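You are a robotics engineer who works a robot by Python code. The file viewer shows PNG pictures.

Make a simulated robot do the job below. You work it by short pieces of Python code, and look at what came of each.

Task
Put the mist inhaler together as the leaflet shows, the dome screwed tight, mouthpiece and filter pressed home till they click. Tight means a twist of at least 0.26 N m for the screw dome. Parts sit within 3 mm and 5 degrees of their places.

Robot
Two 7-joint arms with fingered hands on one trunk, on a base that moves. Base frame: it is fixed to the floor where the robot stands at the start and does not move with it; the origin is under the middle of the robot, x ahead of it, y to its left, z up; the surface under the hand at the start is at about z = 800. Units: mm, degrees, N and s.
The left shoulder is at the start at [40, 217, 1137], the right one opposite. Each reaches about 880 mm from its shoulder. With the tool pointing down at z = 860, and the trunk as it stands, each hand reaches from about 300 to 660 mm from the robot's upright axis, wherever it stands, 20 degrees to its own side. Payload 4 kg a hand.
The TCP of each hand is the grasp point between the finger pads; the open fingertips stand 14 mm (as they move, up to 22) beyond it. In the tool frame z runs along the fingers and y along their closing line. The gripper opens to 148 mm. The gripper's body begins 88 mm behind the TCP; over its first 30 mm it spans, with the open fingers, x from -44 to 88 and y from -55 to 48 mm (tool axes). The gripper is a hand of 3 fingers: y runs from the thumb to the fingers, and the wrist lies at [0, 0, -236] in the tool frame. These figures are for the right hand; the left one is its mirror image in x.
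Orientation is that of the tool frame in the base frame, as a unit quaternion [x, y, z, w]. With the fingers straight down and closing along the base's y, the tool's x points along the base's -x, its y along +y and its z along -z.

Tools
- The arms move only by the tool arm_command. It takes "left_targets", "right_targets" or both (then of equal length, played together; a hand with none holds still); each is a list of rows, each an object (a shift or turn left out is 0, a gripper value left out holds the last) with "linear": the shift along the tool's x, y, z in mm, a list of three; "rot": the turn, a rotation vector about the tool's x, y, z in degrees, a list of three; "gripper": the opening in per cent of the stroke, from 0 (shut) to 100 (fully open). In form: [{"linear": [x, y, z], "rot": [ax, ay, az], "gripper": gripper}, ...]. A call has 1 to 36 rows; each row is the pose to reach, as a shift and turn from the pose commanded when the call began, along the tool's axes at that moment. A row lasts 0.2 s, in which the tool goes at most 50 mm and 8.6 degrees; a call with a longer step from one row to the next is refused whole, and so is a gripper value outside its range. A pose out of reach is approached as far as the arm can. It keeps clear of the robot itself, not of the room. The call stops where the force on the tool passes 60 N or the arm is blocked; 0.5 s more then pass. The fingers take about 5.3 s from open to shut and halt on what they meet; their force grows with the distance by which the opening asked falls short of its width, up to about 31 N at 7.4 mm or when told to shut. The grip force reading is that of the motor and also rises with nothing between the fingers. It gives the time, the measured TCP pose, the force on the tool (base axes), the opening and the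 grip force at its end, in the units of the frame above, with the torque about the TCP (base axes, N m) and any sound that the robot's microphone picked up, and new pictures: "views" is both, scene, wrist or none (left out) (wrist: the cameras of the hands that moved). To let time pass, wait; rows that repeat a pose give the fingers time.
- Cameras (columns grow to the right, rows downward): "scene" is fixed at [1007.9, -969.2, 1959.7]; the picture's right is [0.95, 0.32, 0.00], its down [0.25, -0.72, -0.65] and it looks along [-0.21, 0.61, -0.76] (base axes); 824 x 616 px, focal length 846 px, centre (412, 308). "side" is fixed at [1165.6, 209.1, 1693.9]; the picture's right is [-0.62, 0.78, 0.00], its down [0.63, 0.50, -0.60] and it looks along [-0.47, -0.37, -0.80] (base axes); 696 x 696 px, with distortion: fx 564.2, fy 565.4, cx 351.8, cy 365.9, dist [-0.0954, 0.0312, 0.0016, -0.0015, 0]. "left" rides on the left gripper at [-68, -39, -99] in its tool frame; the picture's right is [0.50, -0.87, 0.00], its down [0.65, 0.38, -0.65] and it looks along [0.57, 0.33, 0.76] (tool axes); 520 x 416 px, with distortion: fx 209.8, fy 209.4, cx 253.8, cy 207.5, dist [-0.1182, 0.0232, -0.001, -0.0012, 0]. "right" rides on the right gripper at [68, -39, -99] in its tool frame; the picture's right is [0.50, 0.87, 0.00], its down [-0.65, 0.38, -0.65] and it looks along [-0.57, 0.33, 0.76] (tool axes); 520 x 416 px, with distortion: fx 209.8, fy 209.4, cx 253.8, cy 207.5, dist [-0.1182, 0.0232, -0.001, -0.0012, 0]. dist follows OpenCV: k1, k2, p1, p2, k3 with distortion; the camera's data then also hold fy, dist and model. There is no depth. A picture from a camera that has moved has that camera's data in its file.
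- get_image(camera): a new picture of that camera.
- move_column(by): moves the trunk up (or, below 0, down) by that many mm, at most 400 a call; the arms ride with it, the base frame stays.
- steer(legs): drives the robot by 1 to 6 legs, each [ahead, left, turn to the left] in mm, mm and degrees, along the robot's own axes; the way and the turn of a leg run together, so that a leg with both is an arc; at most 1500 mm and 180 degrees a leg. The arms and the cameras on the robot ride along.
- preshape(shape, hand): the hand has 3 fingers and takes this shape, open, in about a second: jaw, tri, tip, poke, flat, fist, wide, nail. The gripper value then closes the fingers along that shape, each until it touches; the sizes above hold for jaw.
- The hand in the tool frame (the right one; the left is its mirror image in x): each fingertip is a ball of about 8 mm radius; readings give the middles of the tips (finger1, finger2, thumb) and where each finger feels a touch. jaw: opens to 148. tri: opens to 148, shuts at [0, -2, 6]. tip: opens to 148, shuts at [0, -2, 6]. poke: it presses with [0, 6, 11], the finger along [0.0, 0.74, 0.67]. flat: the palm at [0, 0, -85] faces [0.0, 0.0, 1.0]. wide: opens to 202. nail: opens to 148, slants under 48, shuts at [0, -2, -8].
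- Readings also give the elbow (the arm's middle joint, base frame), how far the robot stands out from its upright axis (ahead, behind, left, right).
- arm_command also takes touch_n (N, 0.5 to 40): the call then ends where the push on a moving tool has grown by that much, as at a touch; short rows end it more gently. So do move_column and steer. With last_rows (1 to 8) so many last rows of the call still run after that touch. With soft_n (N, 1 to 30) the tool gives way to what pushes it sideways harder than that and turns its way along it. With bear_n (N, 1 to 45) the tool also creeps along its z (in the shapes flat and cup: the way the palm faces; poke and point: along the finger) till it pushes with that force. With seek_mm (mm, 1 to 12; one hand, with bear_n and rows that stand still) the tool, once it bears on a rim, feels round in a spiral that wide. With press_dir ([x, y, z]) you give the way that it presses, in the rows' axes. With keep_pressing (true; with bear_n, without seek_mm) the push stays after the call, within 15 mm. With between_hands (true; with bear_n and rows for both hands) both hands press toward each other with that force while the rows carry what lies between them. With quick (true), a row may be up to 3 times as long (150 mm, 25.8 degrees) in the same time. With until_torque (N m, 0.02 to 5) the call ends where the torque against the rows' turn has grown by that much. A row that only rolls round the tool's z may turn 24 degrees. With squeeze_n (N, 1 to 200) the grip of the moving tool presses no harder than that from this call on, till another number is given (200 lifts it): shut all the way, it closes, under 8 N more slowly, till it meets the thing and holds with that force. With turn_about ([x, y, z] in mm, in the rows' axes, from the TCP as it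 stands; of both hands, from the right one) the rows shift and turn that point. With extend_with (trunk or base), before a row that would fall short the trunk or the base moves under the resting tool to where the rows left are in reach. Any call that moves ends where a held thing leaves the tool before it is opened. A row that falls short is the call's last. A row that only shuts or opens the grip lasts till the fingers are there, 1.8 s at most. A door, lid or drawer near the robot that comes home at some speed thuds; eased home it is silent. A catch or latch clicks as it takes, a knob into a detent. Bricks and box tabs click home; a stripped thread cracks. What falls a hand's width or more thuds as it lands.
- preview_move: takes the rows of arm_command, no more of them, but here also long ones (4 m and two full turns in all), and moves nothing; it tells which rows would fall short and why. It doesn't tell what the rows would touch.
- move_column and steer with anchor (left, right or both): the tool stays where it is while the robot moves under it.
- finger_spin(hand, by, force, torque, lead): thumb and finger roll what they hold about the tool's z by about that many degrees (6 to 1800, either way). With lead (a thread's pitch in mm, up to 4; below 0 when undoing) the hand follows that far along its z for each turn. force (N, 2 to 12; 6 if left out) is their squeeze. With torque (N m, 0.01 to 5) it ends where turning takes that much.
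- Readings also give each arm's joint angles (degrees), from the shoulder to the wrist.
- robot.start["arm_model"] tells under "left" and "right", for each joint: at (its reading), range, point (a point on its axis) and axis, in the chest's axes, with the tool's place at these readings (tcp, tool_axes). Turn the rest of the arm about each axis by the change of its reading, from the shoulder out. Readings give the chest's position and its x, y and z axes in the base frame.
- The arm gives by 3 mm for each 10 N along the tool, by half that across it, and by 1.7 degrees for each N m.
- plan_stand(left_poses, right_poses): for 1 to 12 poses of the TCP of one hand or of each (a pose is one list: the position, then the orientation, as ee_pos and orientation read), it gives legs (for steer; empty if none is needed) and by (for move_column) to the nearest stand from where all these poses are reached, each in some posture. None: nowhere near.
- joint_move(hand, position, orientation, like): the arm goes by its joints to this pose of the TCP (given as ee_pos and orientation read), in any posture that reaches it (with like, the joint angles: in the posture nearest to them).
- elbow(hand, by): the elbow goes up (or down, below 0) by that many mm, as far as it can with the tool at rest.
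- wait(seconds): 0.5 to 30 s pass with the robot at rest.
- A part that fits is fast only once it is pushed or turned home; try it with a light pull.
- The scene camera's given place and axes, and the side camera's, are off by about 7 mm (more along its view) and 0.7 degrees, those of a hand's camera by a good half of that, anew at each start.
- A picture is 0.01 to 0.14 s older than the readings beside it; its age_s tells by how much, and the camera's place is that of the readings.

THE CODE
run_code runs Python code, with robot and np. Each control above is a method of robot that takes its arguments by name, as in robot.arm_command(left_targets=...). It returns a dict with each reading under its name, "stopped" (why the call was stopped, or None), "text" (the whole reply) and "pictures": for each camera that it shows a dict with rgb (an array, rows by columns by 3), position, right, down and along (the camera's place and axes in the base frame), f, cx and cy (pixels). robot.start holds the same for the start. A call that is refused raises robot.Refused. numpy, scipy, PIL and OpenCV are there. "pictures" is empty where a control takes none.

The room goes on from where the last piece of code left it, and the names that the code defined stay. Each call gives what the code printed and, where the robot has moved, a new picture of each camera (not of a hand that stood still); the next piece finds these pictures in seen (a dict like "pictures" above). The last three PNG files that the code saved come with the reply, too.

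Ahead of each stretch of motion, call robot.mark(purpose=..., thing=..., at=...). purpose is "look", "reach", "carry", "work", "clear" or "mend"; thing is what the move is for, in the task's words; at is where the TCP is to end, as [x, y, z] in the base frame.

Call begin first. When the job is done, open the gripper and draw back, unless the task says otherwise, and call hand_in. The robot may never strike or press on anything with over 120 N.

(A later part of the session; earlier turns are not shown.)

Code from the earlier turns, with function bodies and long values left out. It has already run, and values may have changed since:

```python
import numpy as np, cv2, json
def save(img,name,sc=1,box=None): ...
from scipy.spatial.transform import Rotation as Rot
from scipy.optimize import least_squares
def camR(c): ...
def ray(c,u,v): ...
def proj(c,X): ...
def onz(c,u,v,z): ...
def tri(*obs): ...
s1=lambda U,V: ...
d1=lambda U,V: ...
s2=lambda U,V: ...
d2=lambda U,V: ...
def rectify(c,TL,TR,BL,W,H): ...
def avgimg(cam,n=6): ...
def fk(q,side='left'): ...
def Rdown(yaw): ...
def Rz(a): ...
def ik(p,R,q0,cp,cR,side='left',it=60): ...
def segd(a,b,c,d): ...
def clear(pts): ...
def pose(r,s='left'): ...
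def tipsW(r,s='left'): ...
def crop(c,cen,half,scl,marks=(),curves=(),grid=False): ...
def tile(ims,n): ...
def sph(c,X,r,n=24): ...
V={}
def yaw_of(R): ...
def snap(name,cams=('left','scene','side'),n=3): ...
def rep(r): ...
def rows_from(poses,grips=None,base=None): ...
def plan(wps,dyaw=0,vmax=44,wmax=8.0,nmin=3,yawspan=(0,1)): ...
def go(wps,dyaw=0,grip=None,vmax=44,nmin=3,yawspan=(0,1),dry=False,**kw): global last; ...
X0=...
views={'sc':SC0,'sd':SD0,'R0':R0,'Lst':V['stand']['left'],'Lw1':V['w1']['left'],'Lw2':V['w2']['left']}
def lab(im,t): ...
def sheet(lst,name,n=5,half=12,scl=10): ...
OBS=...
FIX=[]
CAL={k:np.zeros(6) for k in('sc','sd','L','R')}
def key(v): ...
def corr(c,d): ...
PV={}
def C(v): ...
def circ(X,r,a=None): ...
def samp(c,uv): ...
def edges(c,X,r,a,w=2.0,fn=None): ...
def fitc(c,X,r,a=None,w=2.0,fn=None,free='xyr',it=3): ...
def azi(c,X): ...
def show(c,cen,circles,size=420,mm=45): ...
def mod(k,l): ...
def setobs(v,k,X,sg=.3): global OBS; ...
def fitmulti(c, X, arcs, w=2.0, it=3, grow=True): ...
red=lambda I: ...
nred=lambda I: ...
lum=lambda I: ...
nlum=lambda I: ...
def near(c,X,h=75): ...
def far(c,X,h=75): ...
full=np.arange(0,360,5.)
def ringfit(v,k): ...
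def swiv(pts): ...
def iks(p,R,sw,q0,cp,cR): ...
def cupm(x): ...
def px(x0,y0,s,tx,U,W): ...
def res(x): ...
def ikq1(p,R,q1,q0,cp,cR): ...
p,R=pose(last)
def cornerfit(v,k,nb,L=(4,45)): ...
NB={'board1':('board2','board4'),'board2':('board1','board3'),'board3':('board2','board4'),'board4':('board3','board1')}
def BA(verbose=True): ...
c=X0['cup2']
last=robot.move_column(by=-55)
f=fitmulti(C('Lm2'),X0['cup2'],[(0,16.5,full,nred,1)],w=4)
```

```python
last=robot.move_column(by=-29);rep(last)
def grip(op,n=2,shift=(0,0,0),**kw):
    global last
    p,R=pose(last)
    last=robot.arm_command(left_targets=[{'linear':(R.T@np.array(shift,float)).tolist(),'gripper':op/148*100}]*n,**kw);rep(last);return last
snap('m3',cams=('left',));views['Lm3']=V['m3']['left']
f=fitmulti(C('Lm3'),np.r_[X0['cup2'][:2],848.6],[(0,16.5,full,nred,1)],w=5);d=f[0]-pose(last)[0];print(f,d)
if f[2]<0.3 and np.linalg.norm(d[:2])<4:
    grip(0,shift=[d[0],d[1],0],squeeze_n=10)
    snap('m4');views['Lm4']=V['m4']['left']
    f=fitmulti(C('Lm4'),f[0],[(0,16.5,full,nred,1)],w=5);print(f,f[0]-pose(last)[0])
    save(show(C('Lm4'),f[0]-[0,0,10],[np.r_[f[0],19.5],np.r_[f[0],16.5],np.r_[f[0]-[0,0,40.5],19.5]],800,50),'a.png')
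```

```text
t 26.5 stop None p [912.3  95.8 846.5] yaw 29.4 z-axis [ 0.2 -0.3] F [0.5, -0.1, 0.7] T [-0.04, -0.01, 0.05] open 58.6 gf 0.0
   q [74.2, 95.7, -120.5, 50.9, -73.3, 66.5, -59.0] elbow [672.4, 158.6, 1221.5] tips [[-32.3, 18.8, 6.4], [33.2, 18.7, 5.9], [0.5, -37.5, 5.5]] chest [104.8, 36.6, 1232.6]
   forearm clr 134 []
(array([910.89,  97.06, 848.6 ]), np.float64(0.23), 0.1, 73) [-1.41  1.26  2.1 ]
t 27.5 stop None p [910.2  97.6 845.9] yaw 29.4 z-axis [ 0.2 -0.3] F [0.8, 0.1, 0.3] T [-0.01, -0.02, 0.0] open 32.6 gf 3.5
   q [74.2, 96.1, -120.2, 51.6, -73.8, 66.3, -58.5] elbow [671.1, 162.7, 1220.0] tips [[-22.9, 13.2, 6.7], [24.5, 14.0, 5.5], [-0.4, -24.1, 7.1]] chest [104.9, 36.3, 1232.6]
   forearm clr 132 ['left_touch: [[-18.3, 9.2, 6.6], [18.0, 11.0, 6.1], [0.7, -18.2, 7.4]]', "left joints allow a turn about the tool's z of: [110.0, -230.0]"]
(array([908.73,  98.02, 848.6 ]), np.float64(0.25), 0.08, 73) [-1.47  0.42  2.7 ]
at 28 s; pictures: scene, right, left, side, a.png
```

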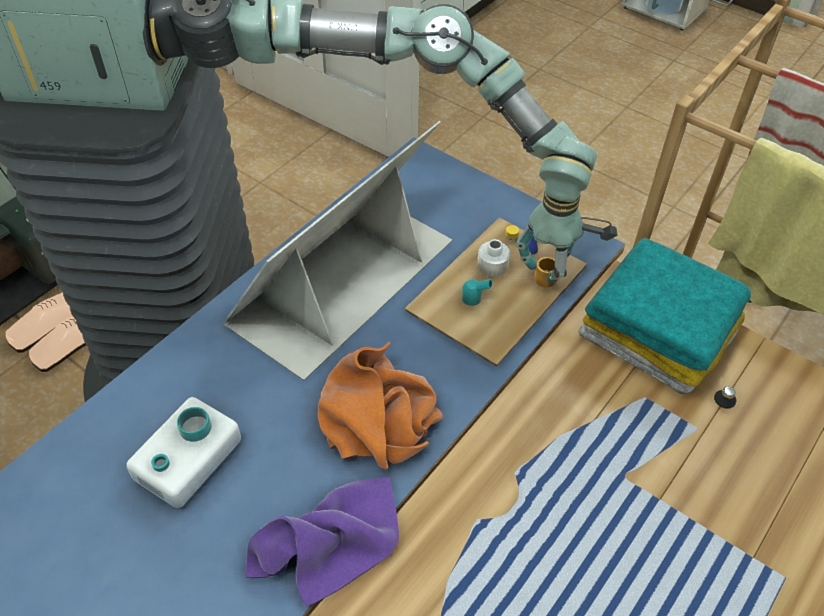

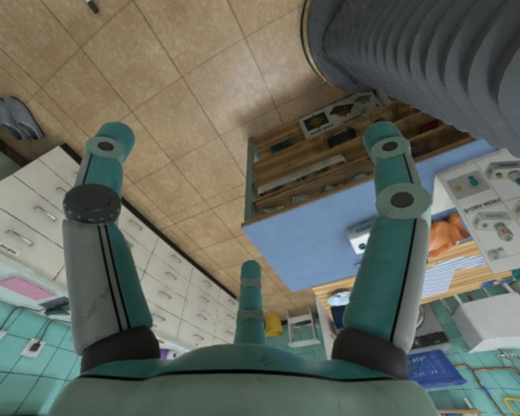

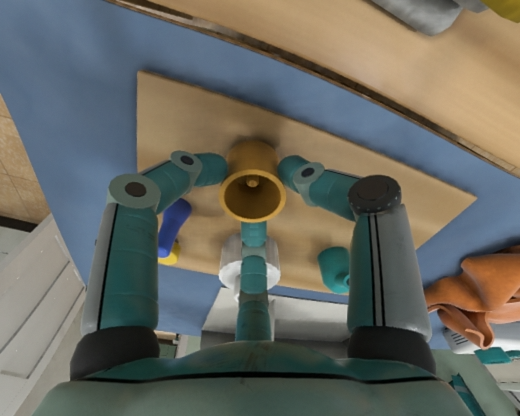

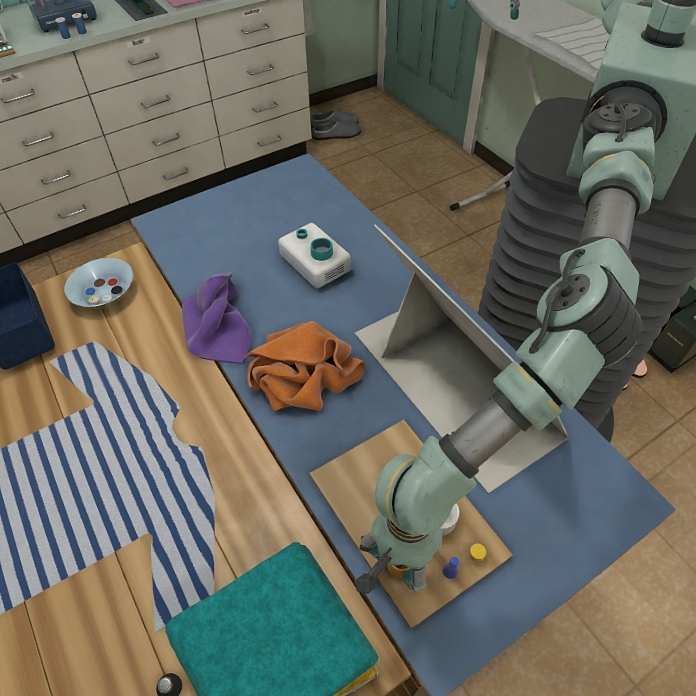

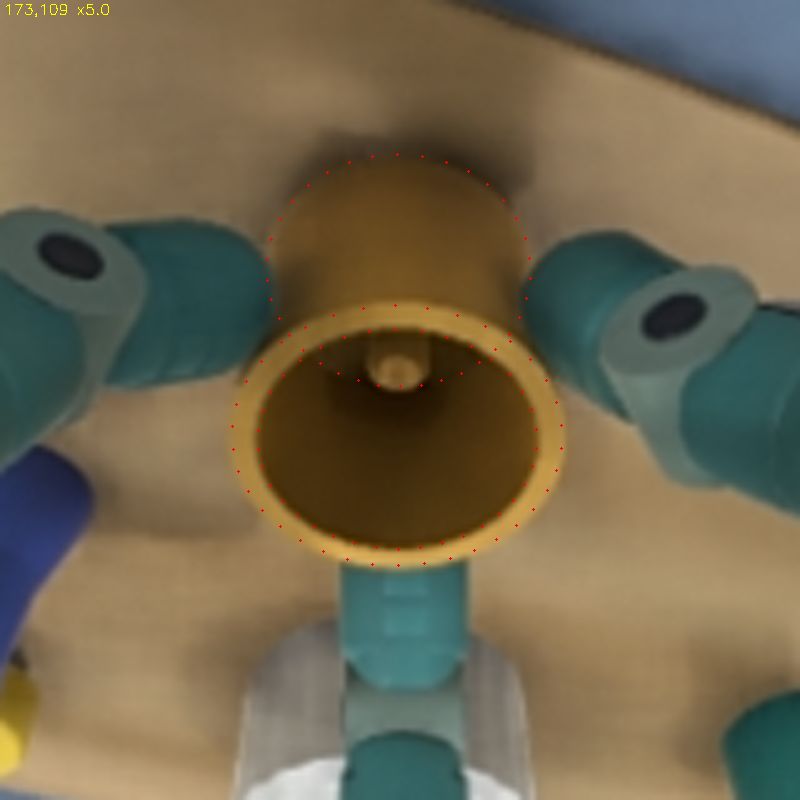

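```python
p,R=pose(last);cupT=R.T@(f[0]-p);cupAx=R.T@np.array([0,0,1.]);print(cupT)
B=X0['bigring']
robot.mark(purpose='carry',thing='cup',at=[B[0],B[1],894])
last=robot.move_column(by=80);rep(last)
go([[830,-110,960],[680,-320,970]],dyaw=-48,vmax=36)
snap('c1');views['Lc1']=V['c1']['left']
```

```text
[ 1.08  1.07 -2.71]
t 29.2 stop None p [911.5  97.1 926.4] yaw 29.4 z-axis [ 0.2 -0.3] F [0.3, -0.4, 0.6] T [-0.03, 0.01, 0.01] open 34.0 gf 7.1
   q [74.3, 95.9, -120.7, 51.1, -73.2, 66.3, -58.9] elbow [671.9, 161.1, 1300.6] tips [[-22.7, 12.3, 6.1], [23.6, 13.9, 6.3], [1.0, -22.7, 5.8]] chest [104.9, 36.1, 1312.1]
   forearm clr 203 ['left_touch: [[-17.4, 9.3, 5.7], [16.4, 11.0, 6.3], [0.2, -17.9, 6.0]]']
t 33.5 stop None p [ 679.7 -319.2  971.8] yaw -18.4 z-axis [ 0.19 -0.26] F [-0.5, -0.6, 1.1] T [0.01, -0.02, 0.0] open 34.0 gf 7.1
   q [84.1, 64.3, -100.7, 83.9, -116.7, 87.2, -38.2] elbow [676.1, -46.1, 1284.1] tips [[-22.7, 12.3, 6.1], [22.5, 13.9, 5.9], [1.0, -22.7, 5.8]] chest [103.3, 33.8, 1311.9]
   forearm clr 210 ['left_touch: [[-17.9, 10.2, 7.1], [17.1, 11.1, 5.7], [-0.1, -18.2, 6.3]]', "left joints allow a turn about the tool's z of: [130.0, -220.0]"]
at 34 s; pictures: scene, right, left, side
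```

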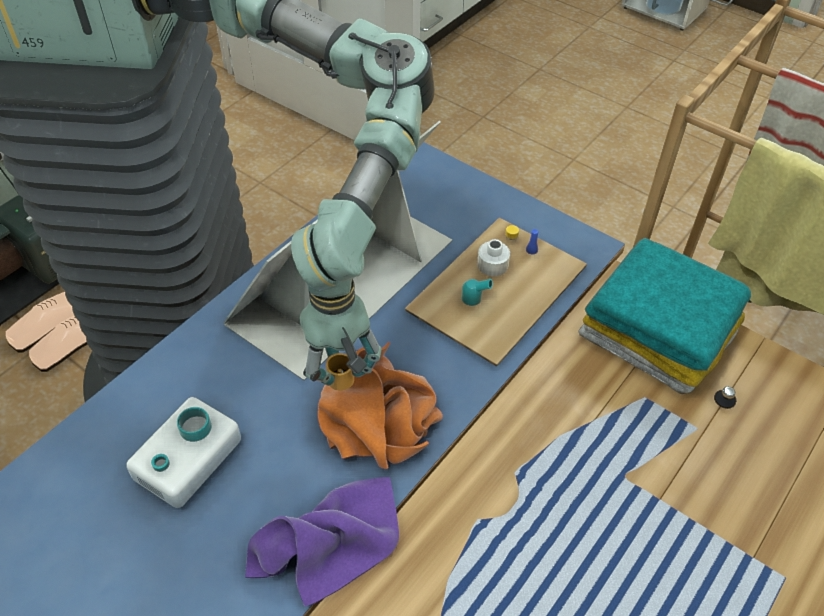

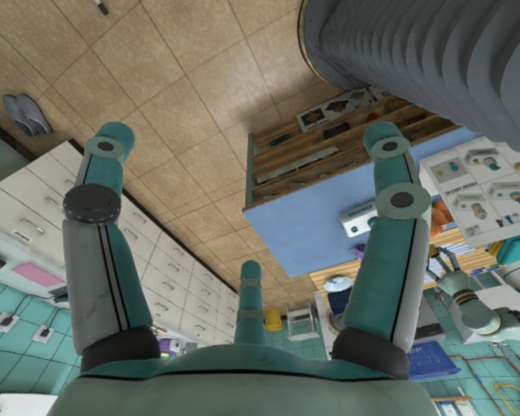

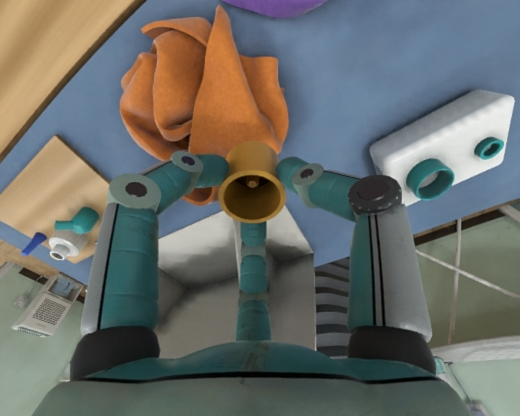

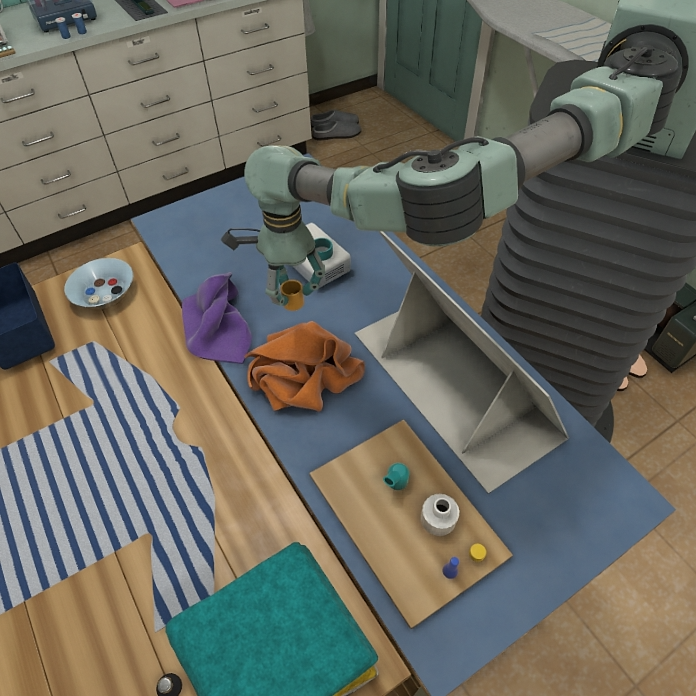

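```python
off=Rdown(-38)@cupT
go([[560,-405,955],[B[0]-off[0],B[1]-off[1],932]],dyaw=-19.6,vmax=30)
def addv(n):
    d=snap(n);views['L'+n]=d['left'];views['sc_'+n]=d['scene'];views['sd_'+n]=d['side'];return ['sc_'+n,'sd_'+n,'L'+n]
vs=addv('c2')
p,R=pose(last);ct=p+R@cupT
M=[np.r_[ct,19.5],np.r_[ct,16.5],np.r_[ct-R@cupAx*40.5,19.5]]+mod('bigring',[(0,23.8),(0,20.7),(-21,23.8)])+mod('smallring',[(0,12),(0,8)])
save(tile([show(C(v),B+[0,0,20],M,620,55) for v in vs],3),'a.png')
```

```text
t 36.7 stop None p [ 479.1 -423.8  929.2] yaw -38.1 z-axis [-0.18  0.55] F [0.5, -0.3, -0.4] T [0.0, 0.0, 0.01] open 34.6 gf 8.8
   q [80.1, 39.0, -100.7, 84.5, -121.2, 86.3, -30.5] elbow [597.3, -183.6, 1256.0] tips [[-22.7, 12.3, 6.1], [23.6, 13.0, 4.3], [1.0, -22.7, 5.8]] chest [104.0, 33.3, 1312.8]
   forearm clr 159 ['left_touch: [[-17.7, 10.4, 5.7], [18.2, 11.0, 4.6], [0.8, -17.7, 5.4]]', "left joints allow a turn about the tool's z of: [140.0, -230.0]"]
at 37 s; pictures: scene, left, side, a.png
```

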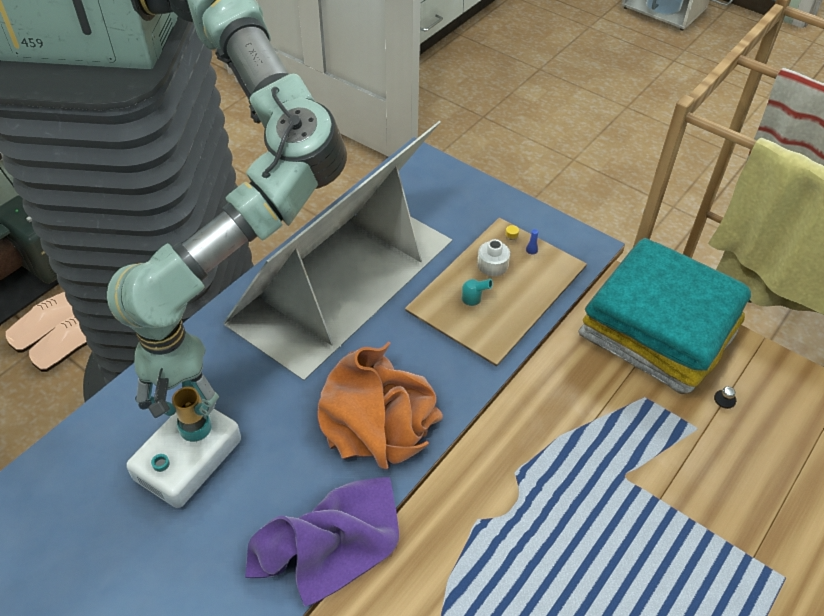

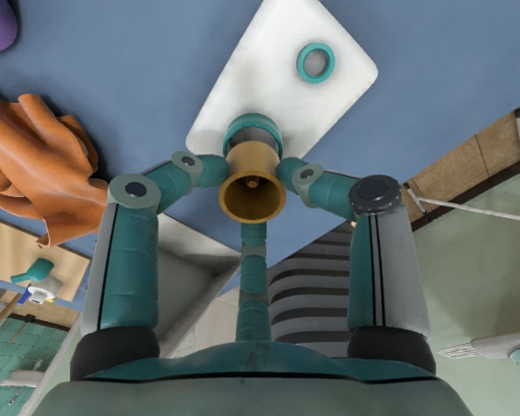

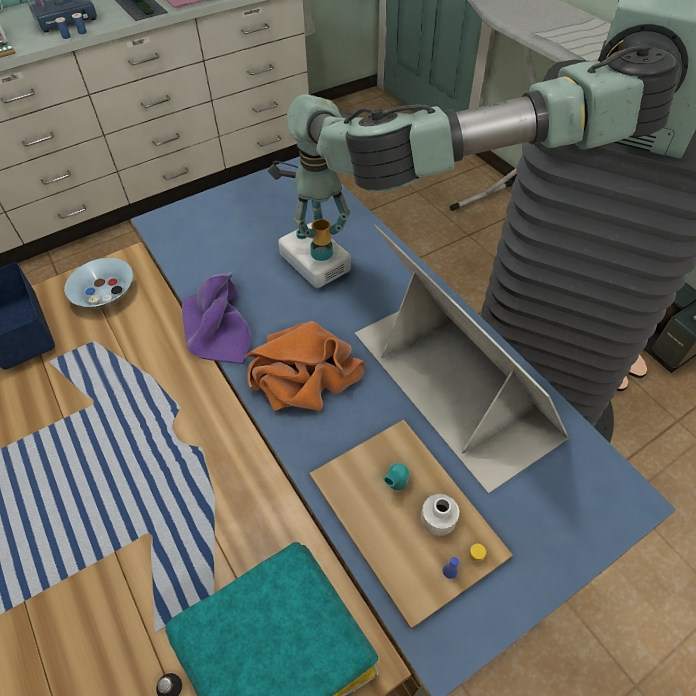

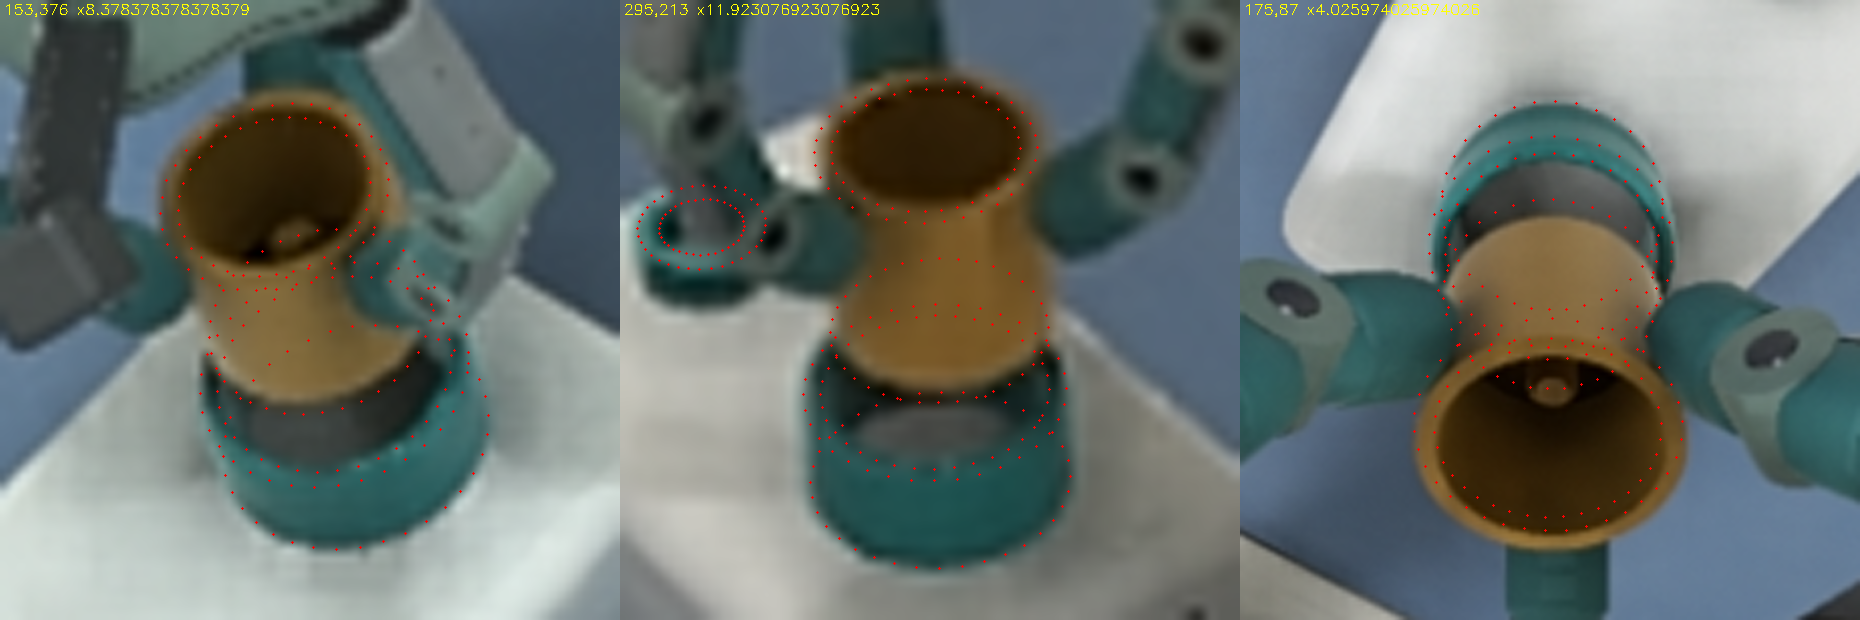

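```python
g=robot.get_image(camera='left');print(g['text'])
for n_ in V:
    p,R=pose(V[n_]['r']);c=V[n_]['left'];print(n_,R.T@(c['position']-p),(R.T@camR(c)).ravel().round(4).tolist())
```

```text
taken
start [-68.98 -38.57 -98.18] [0.4988, 0.6547, 0.5679, -0.8667, 0.3779, 0.3256, -0.0015, -0.6546, 0.756]
stand [-67.4  -39.05 -98.14] [0.5027, 0.6545, 0.5648, -0.8645, 0.3798, 0.3292, 0.0008, -0.6537, 0.7567]
w1 [-66.73 -39.59 -97.77] [0.5003, 0.6537, 0.5678, -0.8658, 0.3781, 0.3276, -0.0005, -0.6555, 0.7551]
w2 [-69.46 -39.98 -99.07] [0.501, 0.6543, 0.5666, -0.8655, 0.3798, 0.3267, -0.0014, -0.654, 0.7565]
cupg [-69.52 -38.67 -98.14] [0.4974, 0.6545, 0.5695, -0.8676, 0.3783, 0.3229, -0.004, -0.6546, 0.756]
m1 [-70.19 -38.42 -98.03] [0.499, 0.6551, 0.5672, -0.8666, 0.3797, 0.3239, -0.003, -0.6531, 0.7572]
m2 [-69.05 -38.07 -98.83] [0.4983, 0.6547, 0.5684, -0.8671, 0.377, 0.3257, -0.0011, -0.6552, 0.7554]
m3 [-69.6  -37.69 -98.34] [0.4994, 0.6549, 0.5674, -0.8665, 0.3785, 0.3256, -0.0015, -0.6542, 0.7563]
m4 [-69.04 -39.91 -98.82] [0.4982, 0.6562, 0.5666, -0.867, 0.3762, 0.3266, 0.0012, -0.6541, 0.7564]
c1 [-68.97 -37.7  -98.96] [0.4998, 0.6547, 0.5672, -0.8661, 0.3789, 0.3259, -0.0015, -0.6542, 0.7563]
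c2 [-66.55 -39.41 -99.48] [0.5021, 0.6552, 0.5644, -0.8648, 0.3801, 0.3281, 0.0004, -0.6528, 0.7575]
at 37 s; pictures: none, as the robot has not moved
```

```python
mt=np.array([-68.3,-39.3,-98.7]);mR=Rot.from_matrix([[0.5,0.6546,0.567],[-0.866,0.378,0.3273],[0,-0.6547,0.7559]]).as_matrix()
def tcp_of(c):
    R=Rot.from_matrix(camR(c)@mR.T).as_matrix();return c['position']-R@mt,R
def settle(c=None):
    global last
    if c is None: c=robot.get_image(camera='left')['pictures']['left']
    p,R=tcp_of(c);last=dict(last);last['left_ee_pos']=p.tolist();last['left_orientation']=Rot.from_matrix(R).as_quat().tolist();return p,R
p,R=settle();print(p,R[:,2]*57.3)
p4,R4=tcp_of(views['Lm4']);f=fitmulti(C('Lm4'),np.array([908.73,98.02,848.6]),[(0,16.5,full,nred,1)],w=3);cupT=R4.T@(f[0]-p4);cupAx=R4.T@[0,0,1.];print(cupT)
ct=p+R@cupT;cb=ct-R@cupAx*40.5;print('pred',ct,cb)
for v in vs:
    c=C(v)
    print(v,'top',fitmulti(c,ct,[(0,16.5,full,nred,1)],w=3),'bottom',fitmulti(c,cb,[(0,19.7,near(c,cb,85),red,1)],w=3,grow=False))
    print('   ring',fitmulti(c,B,[(-21,23.8,near(c,B,85),nred,1)],w=2.5,grow=False))
print(ringfit('Lc2','smallring'),ringfit('Lc1','smallring'),ringfit('Lc1','bigring'))
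c=C('Lc2');print('inner',fitc(c,B,20.5,near(c,B,80),2.5,lambda I:I[...,0]-I[...,1]))
print(B,X0['smallring'])
```

```text
[ 477.96 -422.95  929.8 ] [ -0.1    0.43 -57.3 ]
[ 1.86  1.75 -2.65]
pred [ 477.59 -420.44  932.47] [ 477.61 -419.92  891.97]
sc_c2 top (array([ 477.85, -420.75,  932.47]), np.float64(0.04), 0.09, 73) bottom (array([ 477.36, -419.94,  891.97]), np.float64(0.0), 0.1, 34)
   ring (array([ 479.67, -423.44,  876.55]), np.float64(0.0), 0.0, 36)
sd_c2 top (array([ 477.42, -422.25,  932.47]), np.float64(0.04), 0.09, 73) bottom (array([ 476.48, -423.3 ,  891.97]), np.float64(-0.0), 0.09, 35)
   ring (array([ 479.87, -422.89,  876.55]), np.float64(0.0), 0.09, 36)
Lc2 top (array([ 477.34, -419.71,  932.47]), np.float64(0.48), 0.1, 73) bottom (array([ 477.29, -419.29,  891.97]), np.float64(0.0), 0.26, 36)
   ring (array([ 478.98, -422.87,  876.55]), np.float64(0.0), 0.1, 36)
(array([ 461.46, -495.16,  865.8 ]), np.float64(0.61), 0.09, 71) (array([ 461.35, -495.81,  865.8 ]), np.float64(0.48), 0.09, 71) (array([ 478.62, -422.88,  876.55]), np.float64(0.86), 0.11, 71)
inner (array([ 478.44, -421.75,  876.55,   21.18]), np.float64(0.11996964774225585), 33)
[ 479.51 -423.13  876.55] [ 462.29 -495.97  865.8 ]
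at 37 s; pictures: none, as the robot has not moved
```

```python
def addv(n):
    d=snap(n);views['L'+n]=d['left'];views['sc_'+n]=d['scene'];views['sd_'+n]=d['side'];p,R=settle(d['left']);print('settled',p,(R[:,2]*57.3)[:2],round(yaw_of(R),1));return ['sc_'+n,'sd_'+n,'L'+n]
p,R=pose(last)
go([p+[1.3,-2,-6],p+[1.3,-2,-12],p+[1.3,-2,-39]],vmax=3,touch_n=3)
vs=addv('c3')
p,R=pose(last);ct=p+R@cupT
M=[np.r_[ct,19.5],np.r_[ct,16.5]]+mod('bigring',[(0,23.8),(-21,23.8)])+mod('smallring',[(0,12),(0,8)])
save(tile([show(C(v),B+[0,0,10],M,620,50) for v in vs],3),'a.png')
```

```text
t 40.9 stop stopped in row 17 (left hand): the force on the tool changed by as much as was asked; the commanded pose now lies on the row's line, as far along as the tool got p [ 480.6 -426.1  892.9] yaw -38.1 z-axis [-0.07  0.15] F [-1.6, 0.4, -0.7] T [0.04, 0.08, 0.04] open 34.4 gf 9.9
   q [76.1, 37.4, -100.6, 80.5, -122.0, 82.2, -30.5] elbow [590.5, -185.7, 1233.8] tips [[-22.3, 12.4, 5.1], [23.6, 13.0, 4.3], [1.0, -22.7, 5.8]] chest [103.8, 33.5, 1312.8]
   forearm clr 133 ['left_touch: [[-17.4, 9.2, 5.0], [18.0, 10.9, 4.6], [-0.7, -18.0, 5.1]]', "left joints allow a turn about the tool's z of: [140.0, -230.0]", "stopped in row 17 (left hand): the force on the tool changed by as much as was asked; the commanded pose now lies on the row's line, as far along as the tool got"]
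settled [ 479.34 -425.47  893.49] [-0.01  0.07] -38.0
at 41 s; pictures: scene, left, side, a.png
```

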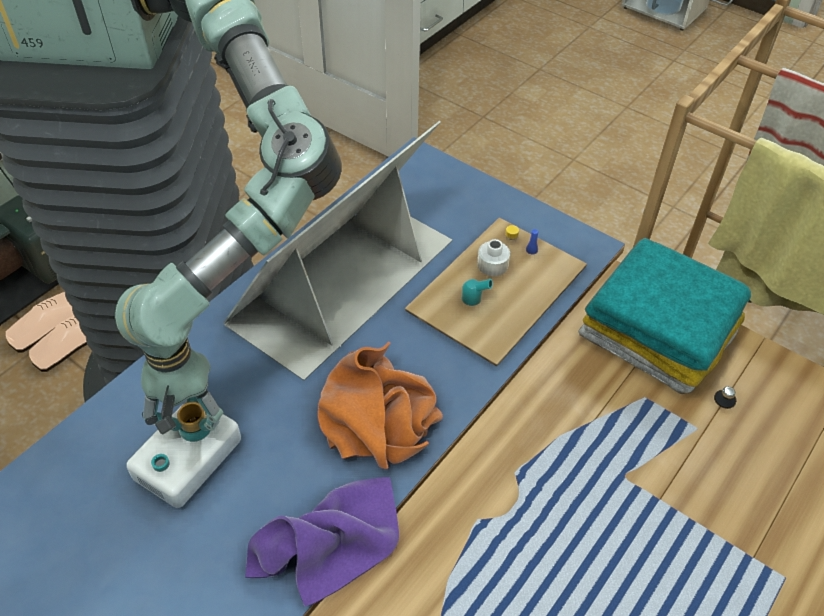

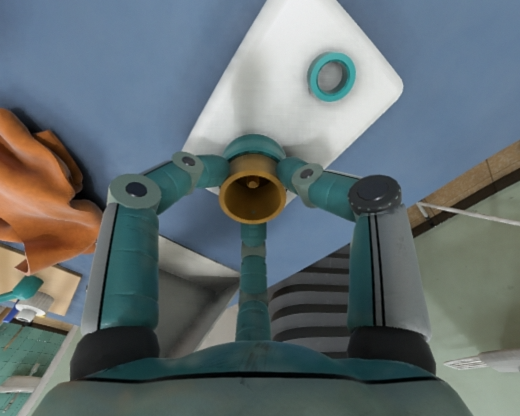

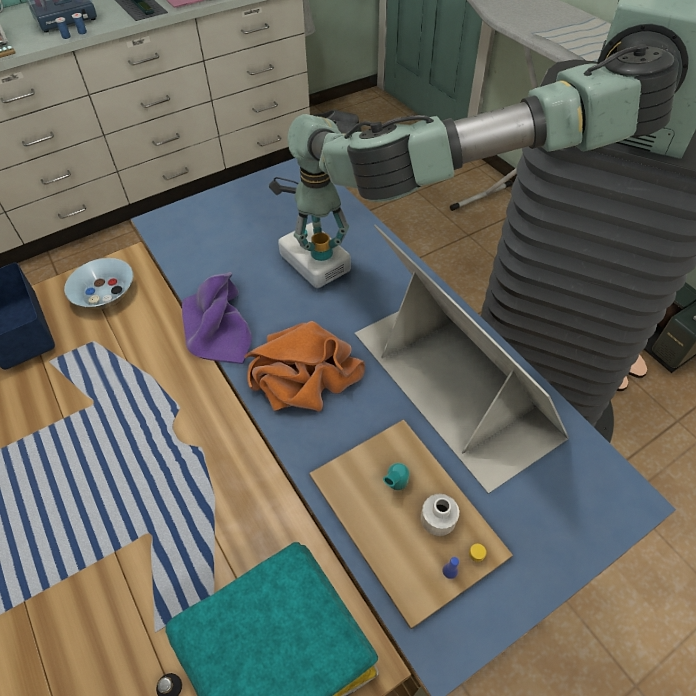

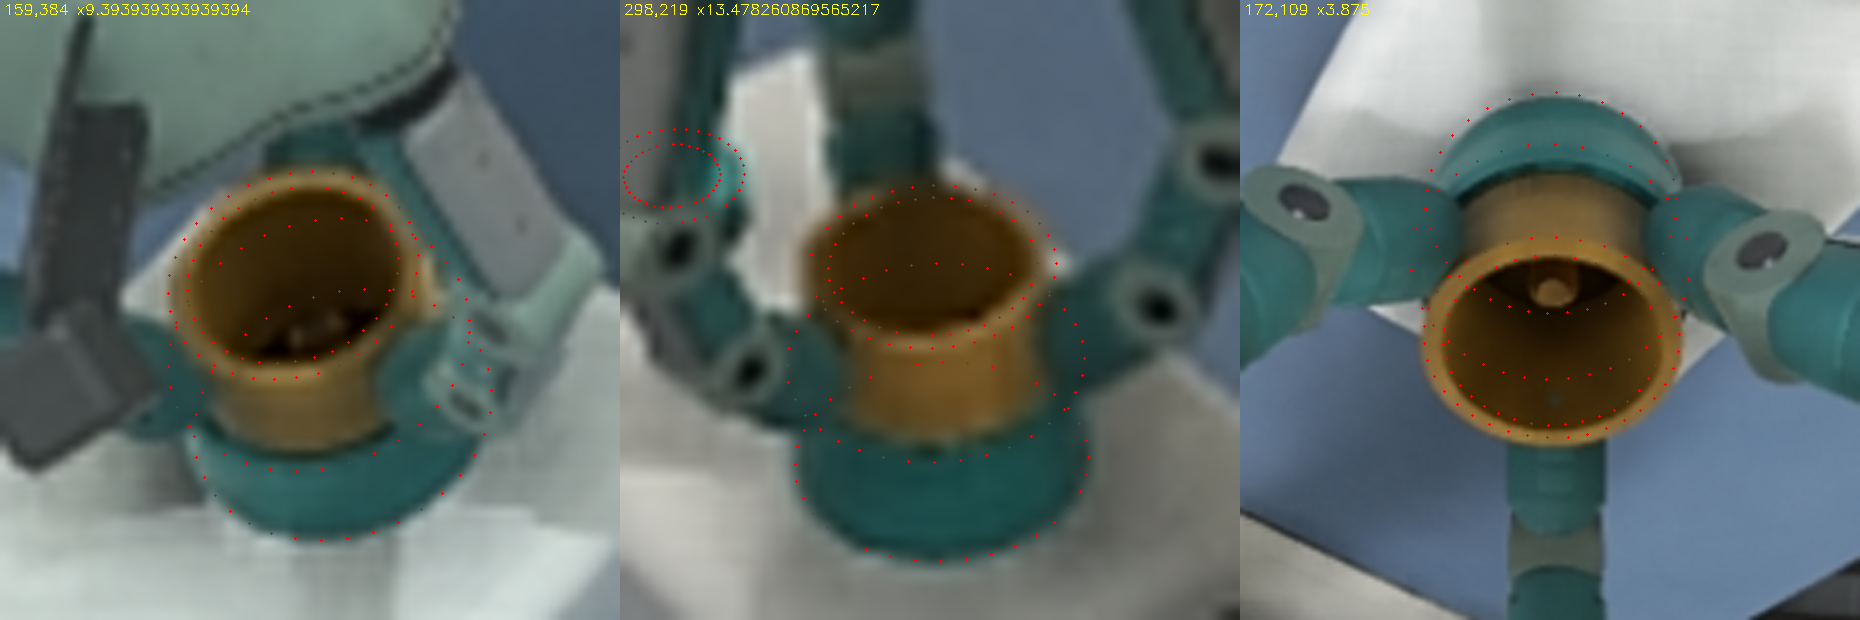

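```python
p,R=pose(last)
robot.mark(purpose='clear',thing='cup',at=[p[0],p[1],940])
grip(50,n=1)
go([p+[0,0,42]],vmax=20)
vs=addv('c4')
X0['cup3']=np.r_[B[:2],897]
for v in vs:
    f=fitmulti(C(v),X0['cup3'],[(0,16.5,full,nred,1)],w=3);print(v,f);setobs(v,'cup3',f[0])
for v in('Lc1','Lc2','Lc3','Lc4'):
    f=ringfit(v,'smallring');print(v,f);setobs(v,'smallring',f[0])
setobs('Lc1','bigring',ringfit('Lc1','bigring')[0])
for v in('Lc2','Lc4'):
    c=C(v);f=fitmulti(c,B,[(-21,23.8,near(c,B,85),nred,1)],w=2.5,grow=False);print(v,f);setobs(v,'bigring',f[0],.6)
for v in('Lm2','Lm3'):
    setobs(v,'cup2',fitmulti(C(v),np.array([911,97,848.6]),[(0,16.5,full,nred,1)],w=4)[0])
    for i in '23':
        k='board'+i;setobs(v,k,cornerfit(v,k,NB[k]))
for n_ in('c1','c2'):
    views['sc_'+n_]=V[n_]['scene'];views['sd_'+n_]=V[n_]['side']
    pp,RR=tcp_of(views['L'+n_]);X0['held'+n_]=pp+RR@cupT+[0,0,1]
    for v in('sc_'+n_,'sd_'+n_,'L'+n_):
        f=fitmulti(C(v),X0['held'+n_],[(0,16.5,full,nred,1)],w=3);print(v,f);setobs(v,'held'+n_,f[0])
BA()
N=X0['nozzle']
robot.mark(purpose='reach',thing='nozzle',at=[N[0],N[1],858])
go([[570,-405,960],[690,-315,970],[830,-100,965],[N[0],N[1],938]],dyaw=68,grip=34,vmax=40)
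last=robot.move_column(by=-50);rep(last)
vs=addv('n1')
save(tile([show(C(v),N-[0,0,20],mod('nozzle',[(0,6),(-50,11.5)]),520,45) for v in vs],3),'a.png')
```

```text
t 42.0 stop None p [ 482.  -425.3  893.9] yaw -38.1 z-axis [0.04 0.11] F [-0.6, -0.7, 0.7] T [-0.01, 0.03, 0.01] open 49.5 gf 0.2
   q [76.2, 37.6, -100.6, 80.7, -122.1, 82.3, -30.5] elbow [587.7, -184.3, 1231.1] tips [[-28.2, 16.2, 5.9], [29.6, 17.1, 5.7], [0.0, -32.7, 6.5]] chest [103.9, 33.4, 1312.8]
   forearm clr 131 ['left_mean force: [-0.94, 0.48, -0.11]', 'right_mean force: [0.18, -0.18, 0.09]', "left joints allow a turn about the tool's z of: [140.0, -230.0]"]
t 43.3 stop None p [ 480.1 -425.5  935.3] yaw -38.1 z-axis [0. 0.] F [-0.1, 0.1, -0.2] T [-0.01, -0.01, -0.01] open 49.7 gf 0.1
   q [80.6, 39.1, -100.7, 84.8, -121.4, 86.4, -30.3] elbow [595.8, -183.5, 1256.6] tips [[-28.2, 16.2, 5.9], [29.6, 17.1, 5.7], [0.0, -32.7, 6.5]] chest [103.9, 33.4, 1312.8]
   forearm clr 161 ["left joints allow a turn about the tool's z of: [140.0, -230.0]"]
settled [ 479.17 -425.35  933.79] [0.02 0.  ] -38.1
sc_c4 (array([ 480.57, -423.53,  897.  ]), np.float64(0.11), 0.21, 70)
sd_c4 (array([ 480.36, -423.33,  897.  ]), np.float64(0.53), 0.1, 73)
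Lc4 (array([ 479.64, -423.83,  897.  ]), np.float64(0.07), 0.08, 73)
Lc1 (array([ 461.35, -495.81,  865.8 ]), np.float64(0.48), 0.09, 71)
Lc2 (array([ 461.46, -495.16,  865.8 ]), np.float64(0.61), 0.09, 71)
Lc3 (array([ 460.89, -495.26,  865.8 ]), np.float64(0.64), 0.09, 70)
Lc4 (array([ 461.62, -495.94,  865.8 ]), np.float64(0.62), 0.1, 71)
Lc2 (array([ 478.98, -422.87,  876.55]), np.float64(0.0), 0.1, 36)
Lc4 (array([ 479.08, -423.5 ,  876.55]), np.float64(0.0), 0.1, 35)
sc_c1 (array([ 679.95, -317.14,  975.64]), np.float64(0.0), 0.09, 69)
sd_c1 (array([ 679.84, -316.32,  975.64]), np.float64(0.1), 0.09, 73)
Lc1 (array([ 679.94, -315.89,  975.64]), np.float64(0.19), 0.1, 73)
sc_c2 (array([ 478.34, -421.3 ,  933.47]), np.float64(0.0), 0.09, 73)
sd_c2 (array([ 478.33, -421.41,  933.47]), np.float64(0.04), 0.1, 73)
Lc2 (array([ 477.64, -420.48,  933.47]), np.float64(0.3), 0.1, 73)
sc [-1.73 -3.78 -7.24 -0.18  0.37 -0.53] +- [2.98 2.83 2.74 0.11 0.11 0.11]
sd [ 0.81  0.84 -0.21  0.05 -0.19  0.16] +- [2.55 2.21 2.   0.12 0.15 0.1 ]
L [ 0.84  2.43  1.53 -0.24 -0.21 -0.29] +- [0.96 0.89 1.08 0.1  0.09 0.1 ]
R [ 1.9  -3.29 -2.75  0.22  0.07  0.16] +- [1.86 2.04 1.84 0.26 0.23 0.25]
Lc1 [-0.33 -0.23 -0.24] [ 0.01 -0.01 -0.  ]
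Lc2 [ 0.18 -0.28  0.12] [ 0.01  0.   -0.01]
Lc3 [ 0.59 -0.21 -0.22] [ 0.02 -0.02 -0.02]
Lc4 [0.1  0.35 0.23] [-0.02 -0.01  0.  ]
Lcg [-0.17  0.37  0.14] [-0.01 -0.09  0.03]
Lm1 [ 0.02 -0.69  0.04] [-0.03  0.06  0.03]
Lm2 [ 0.18 -0.25 -0.16] [ 0.02 -0.    0.  ]
Lm3 [-0.22 -0.1   0.19] [-0.    0.01 -0.05]
Lst [-0.26  0.26 -0.09] [-0.03  0.07  0.02]
Lw1 [ 0.12 -0.53  0.18] [0.05 0.01 0.02]
Lw2 [-0.7   0.79 -0.15] [-0.05 -0.05 -0.05]
bigring [ 479.24 -423.37  875.98]
board1 [785.19 230.76 806.97]
cup [880.86  55.62 848.06]
cup2 [910.72  96.89 847.66]
cup3 [ 479.88 -423.62  896.14]
dome [807.6  102.53 861.9 ]
filter [822.43 183.64 829.32]
heldc1 [ 679.95 -316.6   974.83]
heldc2 [ 478.06 -421.45  933.16]
mouth_tip [825.03  11.02 857.9 ]
nozzle [868.2  164.44 856.95]
smallring [ 461.86 -496.1   865.27]
big res []
t 49.0 stop None p [868.2 161.5 936. ] yaw 29.8 z-axis [ 0.09 -0.33] F [0.8, -0.5, 0.4] T [0.01, 0.02, -0.04] open 34.4 gf 0.2
   q [79.4, 109.9, -119.0, 66.4, -85.9, 66.0, -53.8] elbow [636.9, 238.8, 1318.7] tips [[-21.9, 11.4, 7.0], [22.9, 13.7, 6.2], [0.3, -24.7, 6.2]] chest [103.3, 36.7, 1311.6]
   forearm clr 195 ["left joints allow a turn about the tool's z of: [110.0, -230.0]"]
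t 50.3 stop None p [867.7 162.9 886.4] yaw 29.8 z-axis [-0.02 -0.36] F [0.3, -0.5, 0.7] T [0.01, 0.01, 0.0] open 34.4 gf 0.0
   q [80.6, 110.2, -119.1, 66.6, -87.3, 67.0, -53.8] elbow [636.0, 241.8, 1265.7] tips [[-21.9, 11.4, 7.0], [22.9, 13.7, 6.2], [0.3, -24.7, 6.2]] chest [104.1, 37.5, 1261.8]
   forearm clr 155 []
settled [867.92 162.65 887.28] [ 0.01 -0.31] 29.8
at 50 s; pictures: scene, right, left, side, a.png
```

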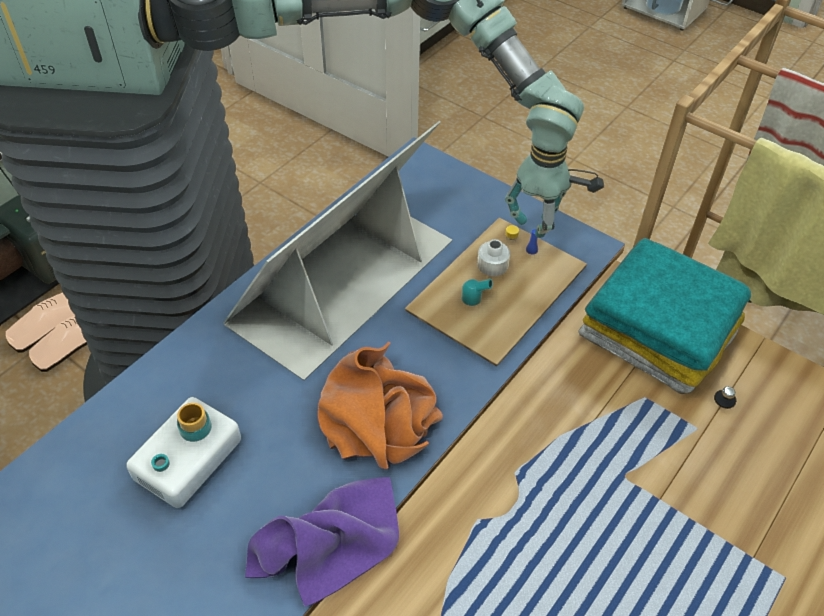

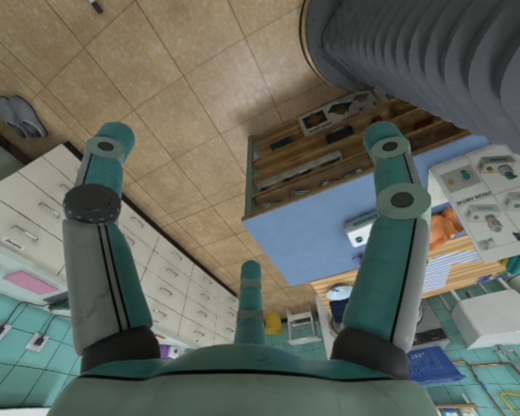

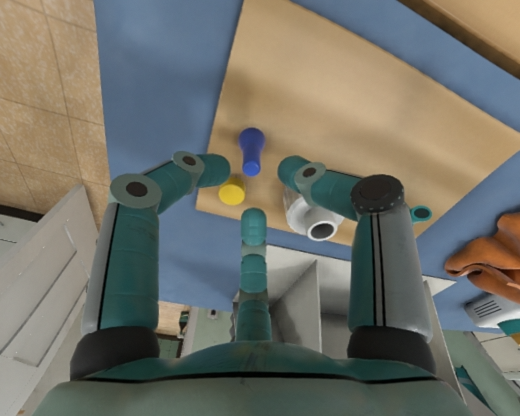

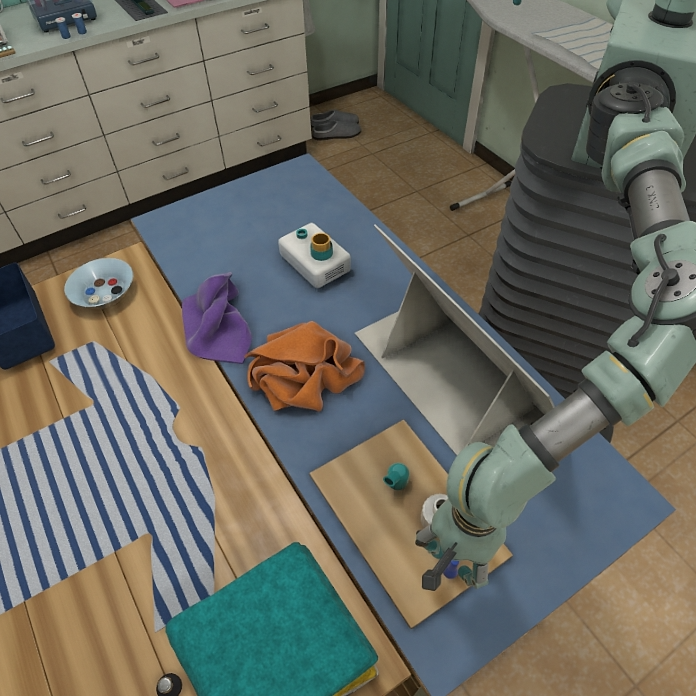

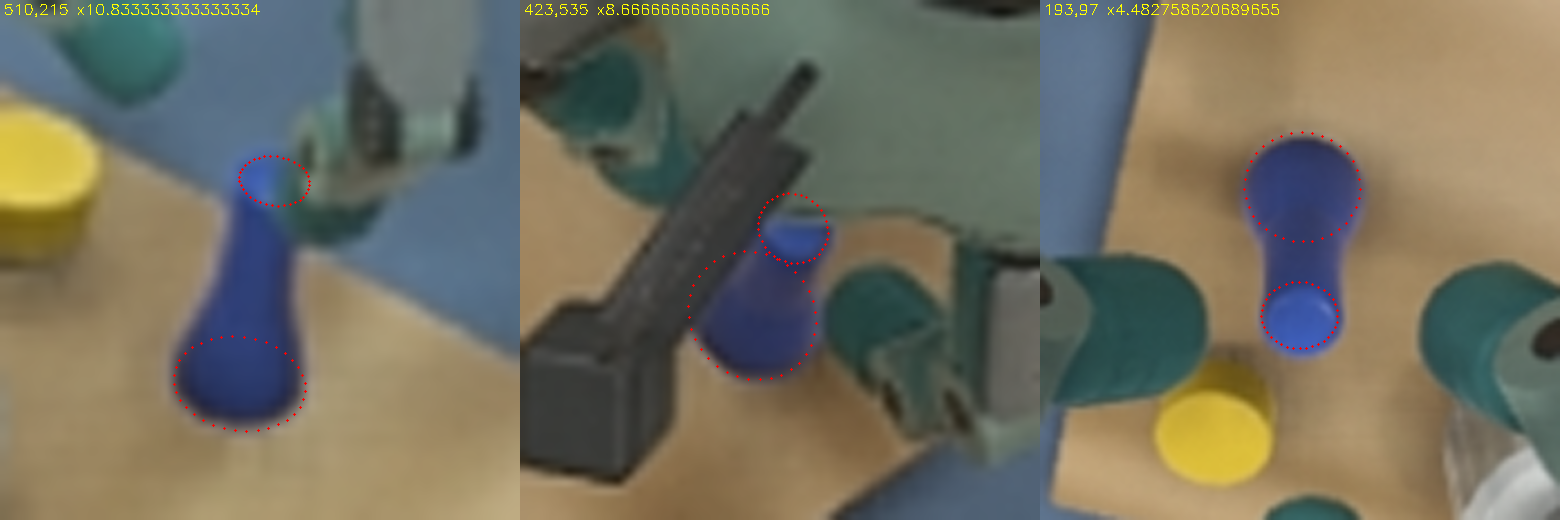

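```python
blue=lambda I:I[...,2]-I[...,0]
yel=lambda I:I[...,0]+I[...,1]-2*I[...,2]
N=X0['nozzle'];X0['nozb']=np.r_[N[:2],807.]
for v in('sc','sd','Lw2','Ln1'):
    c=C(v)
    f=fitmulti(c,N,[(0,5.8,far(c,N,80),nred,1),(0,5.5,near(c,N,70),lum,1)],w=2);g=fitmulti(c,X0['nozb'],[(0,11,near(c,N,100),nred,1)],w=2);print(v,f,g)
    if v=='Ln1': setobs(v,'nozzle',f[0])
for v in('sc','sd','Ln1'):
    f=fitmulti(C(v),X0['filter'],[(0,12,full,lambda I:I[...,0]+I[...,1],1)],w=2);print(v,'filter',f);setobs(v,'filter',f[0])
setobs('Ln1','dome',fitmulti(C('Ln1'),X0['dome'],[(0,9.8,full,nlum,1)])[0]);setobs('Ln1','board1',cornerfit('Ln1','board1',NB['board1'],(4,30)))
BA(False);print(X0['nozzle'],X0['filter'],X0['dome'],X0['board1'],CAL['L'])
ims=[]
for v,k in(('Lm1','cup2'),('Lm2','cup2'),('Lc4','cup3')):
    im=show(C(v),X0[k]-[0,0,12],mod(k,[(0,16.5),(-16,3),(-37,16.5)]),520,26);ims.append((255*(im/255.)**.6).astype(np.uint8))
save(tile(ims,3),'a.png')
```

```text
sc (array([868.14, 164.47, 856.95]), np.float64(0.35), 0.1, 63) (array([867.63, 165.23, 807.  ]), np.float64(0.4), 0.01, 42)
sd (array([867.49, 164.5 , 856.95]), np.float64(0.18), 0.11, 63) (array([867.6 , 164.64, 807.  ]), np.float64(0.84), 0.1, 42)
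Lw2 (array([868.24, 163.56, 856.95]), np.float64(0.21), 0.11, 63) (array([867.98, 163.98, 807.  ]), np.float64(0.84), 0.1, 42)
Ln1 (array([867.23, 163.98, 856.95]), np.float64(0.35), 0.23, 63) (array([867.23, 164.19, 807.  ]), np.float64(0.62), 0.1, 42)
sc filter (array([822.47, 183.6 , 829.32]), np.float64(0.31), 0.1, 73)
sd filter (array([822.51, 183.86, 829.32]), np.float64(0.17), 0.09, 73)
Ln1 filter (array([822.06, 183.47, 829.32]), np.float64(0.25), 0.1, 73)
[868.04 164.36 857.44] [822.41 183.86 829.15] [807.69 102.44 862.17] [785.21 230.82 807.09] [ 0.77  2.44  1.52 -0.25 -0.21 -0.31]
at 50 s; pictures: a.png
```

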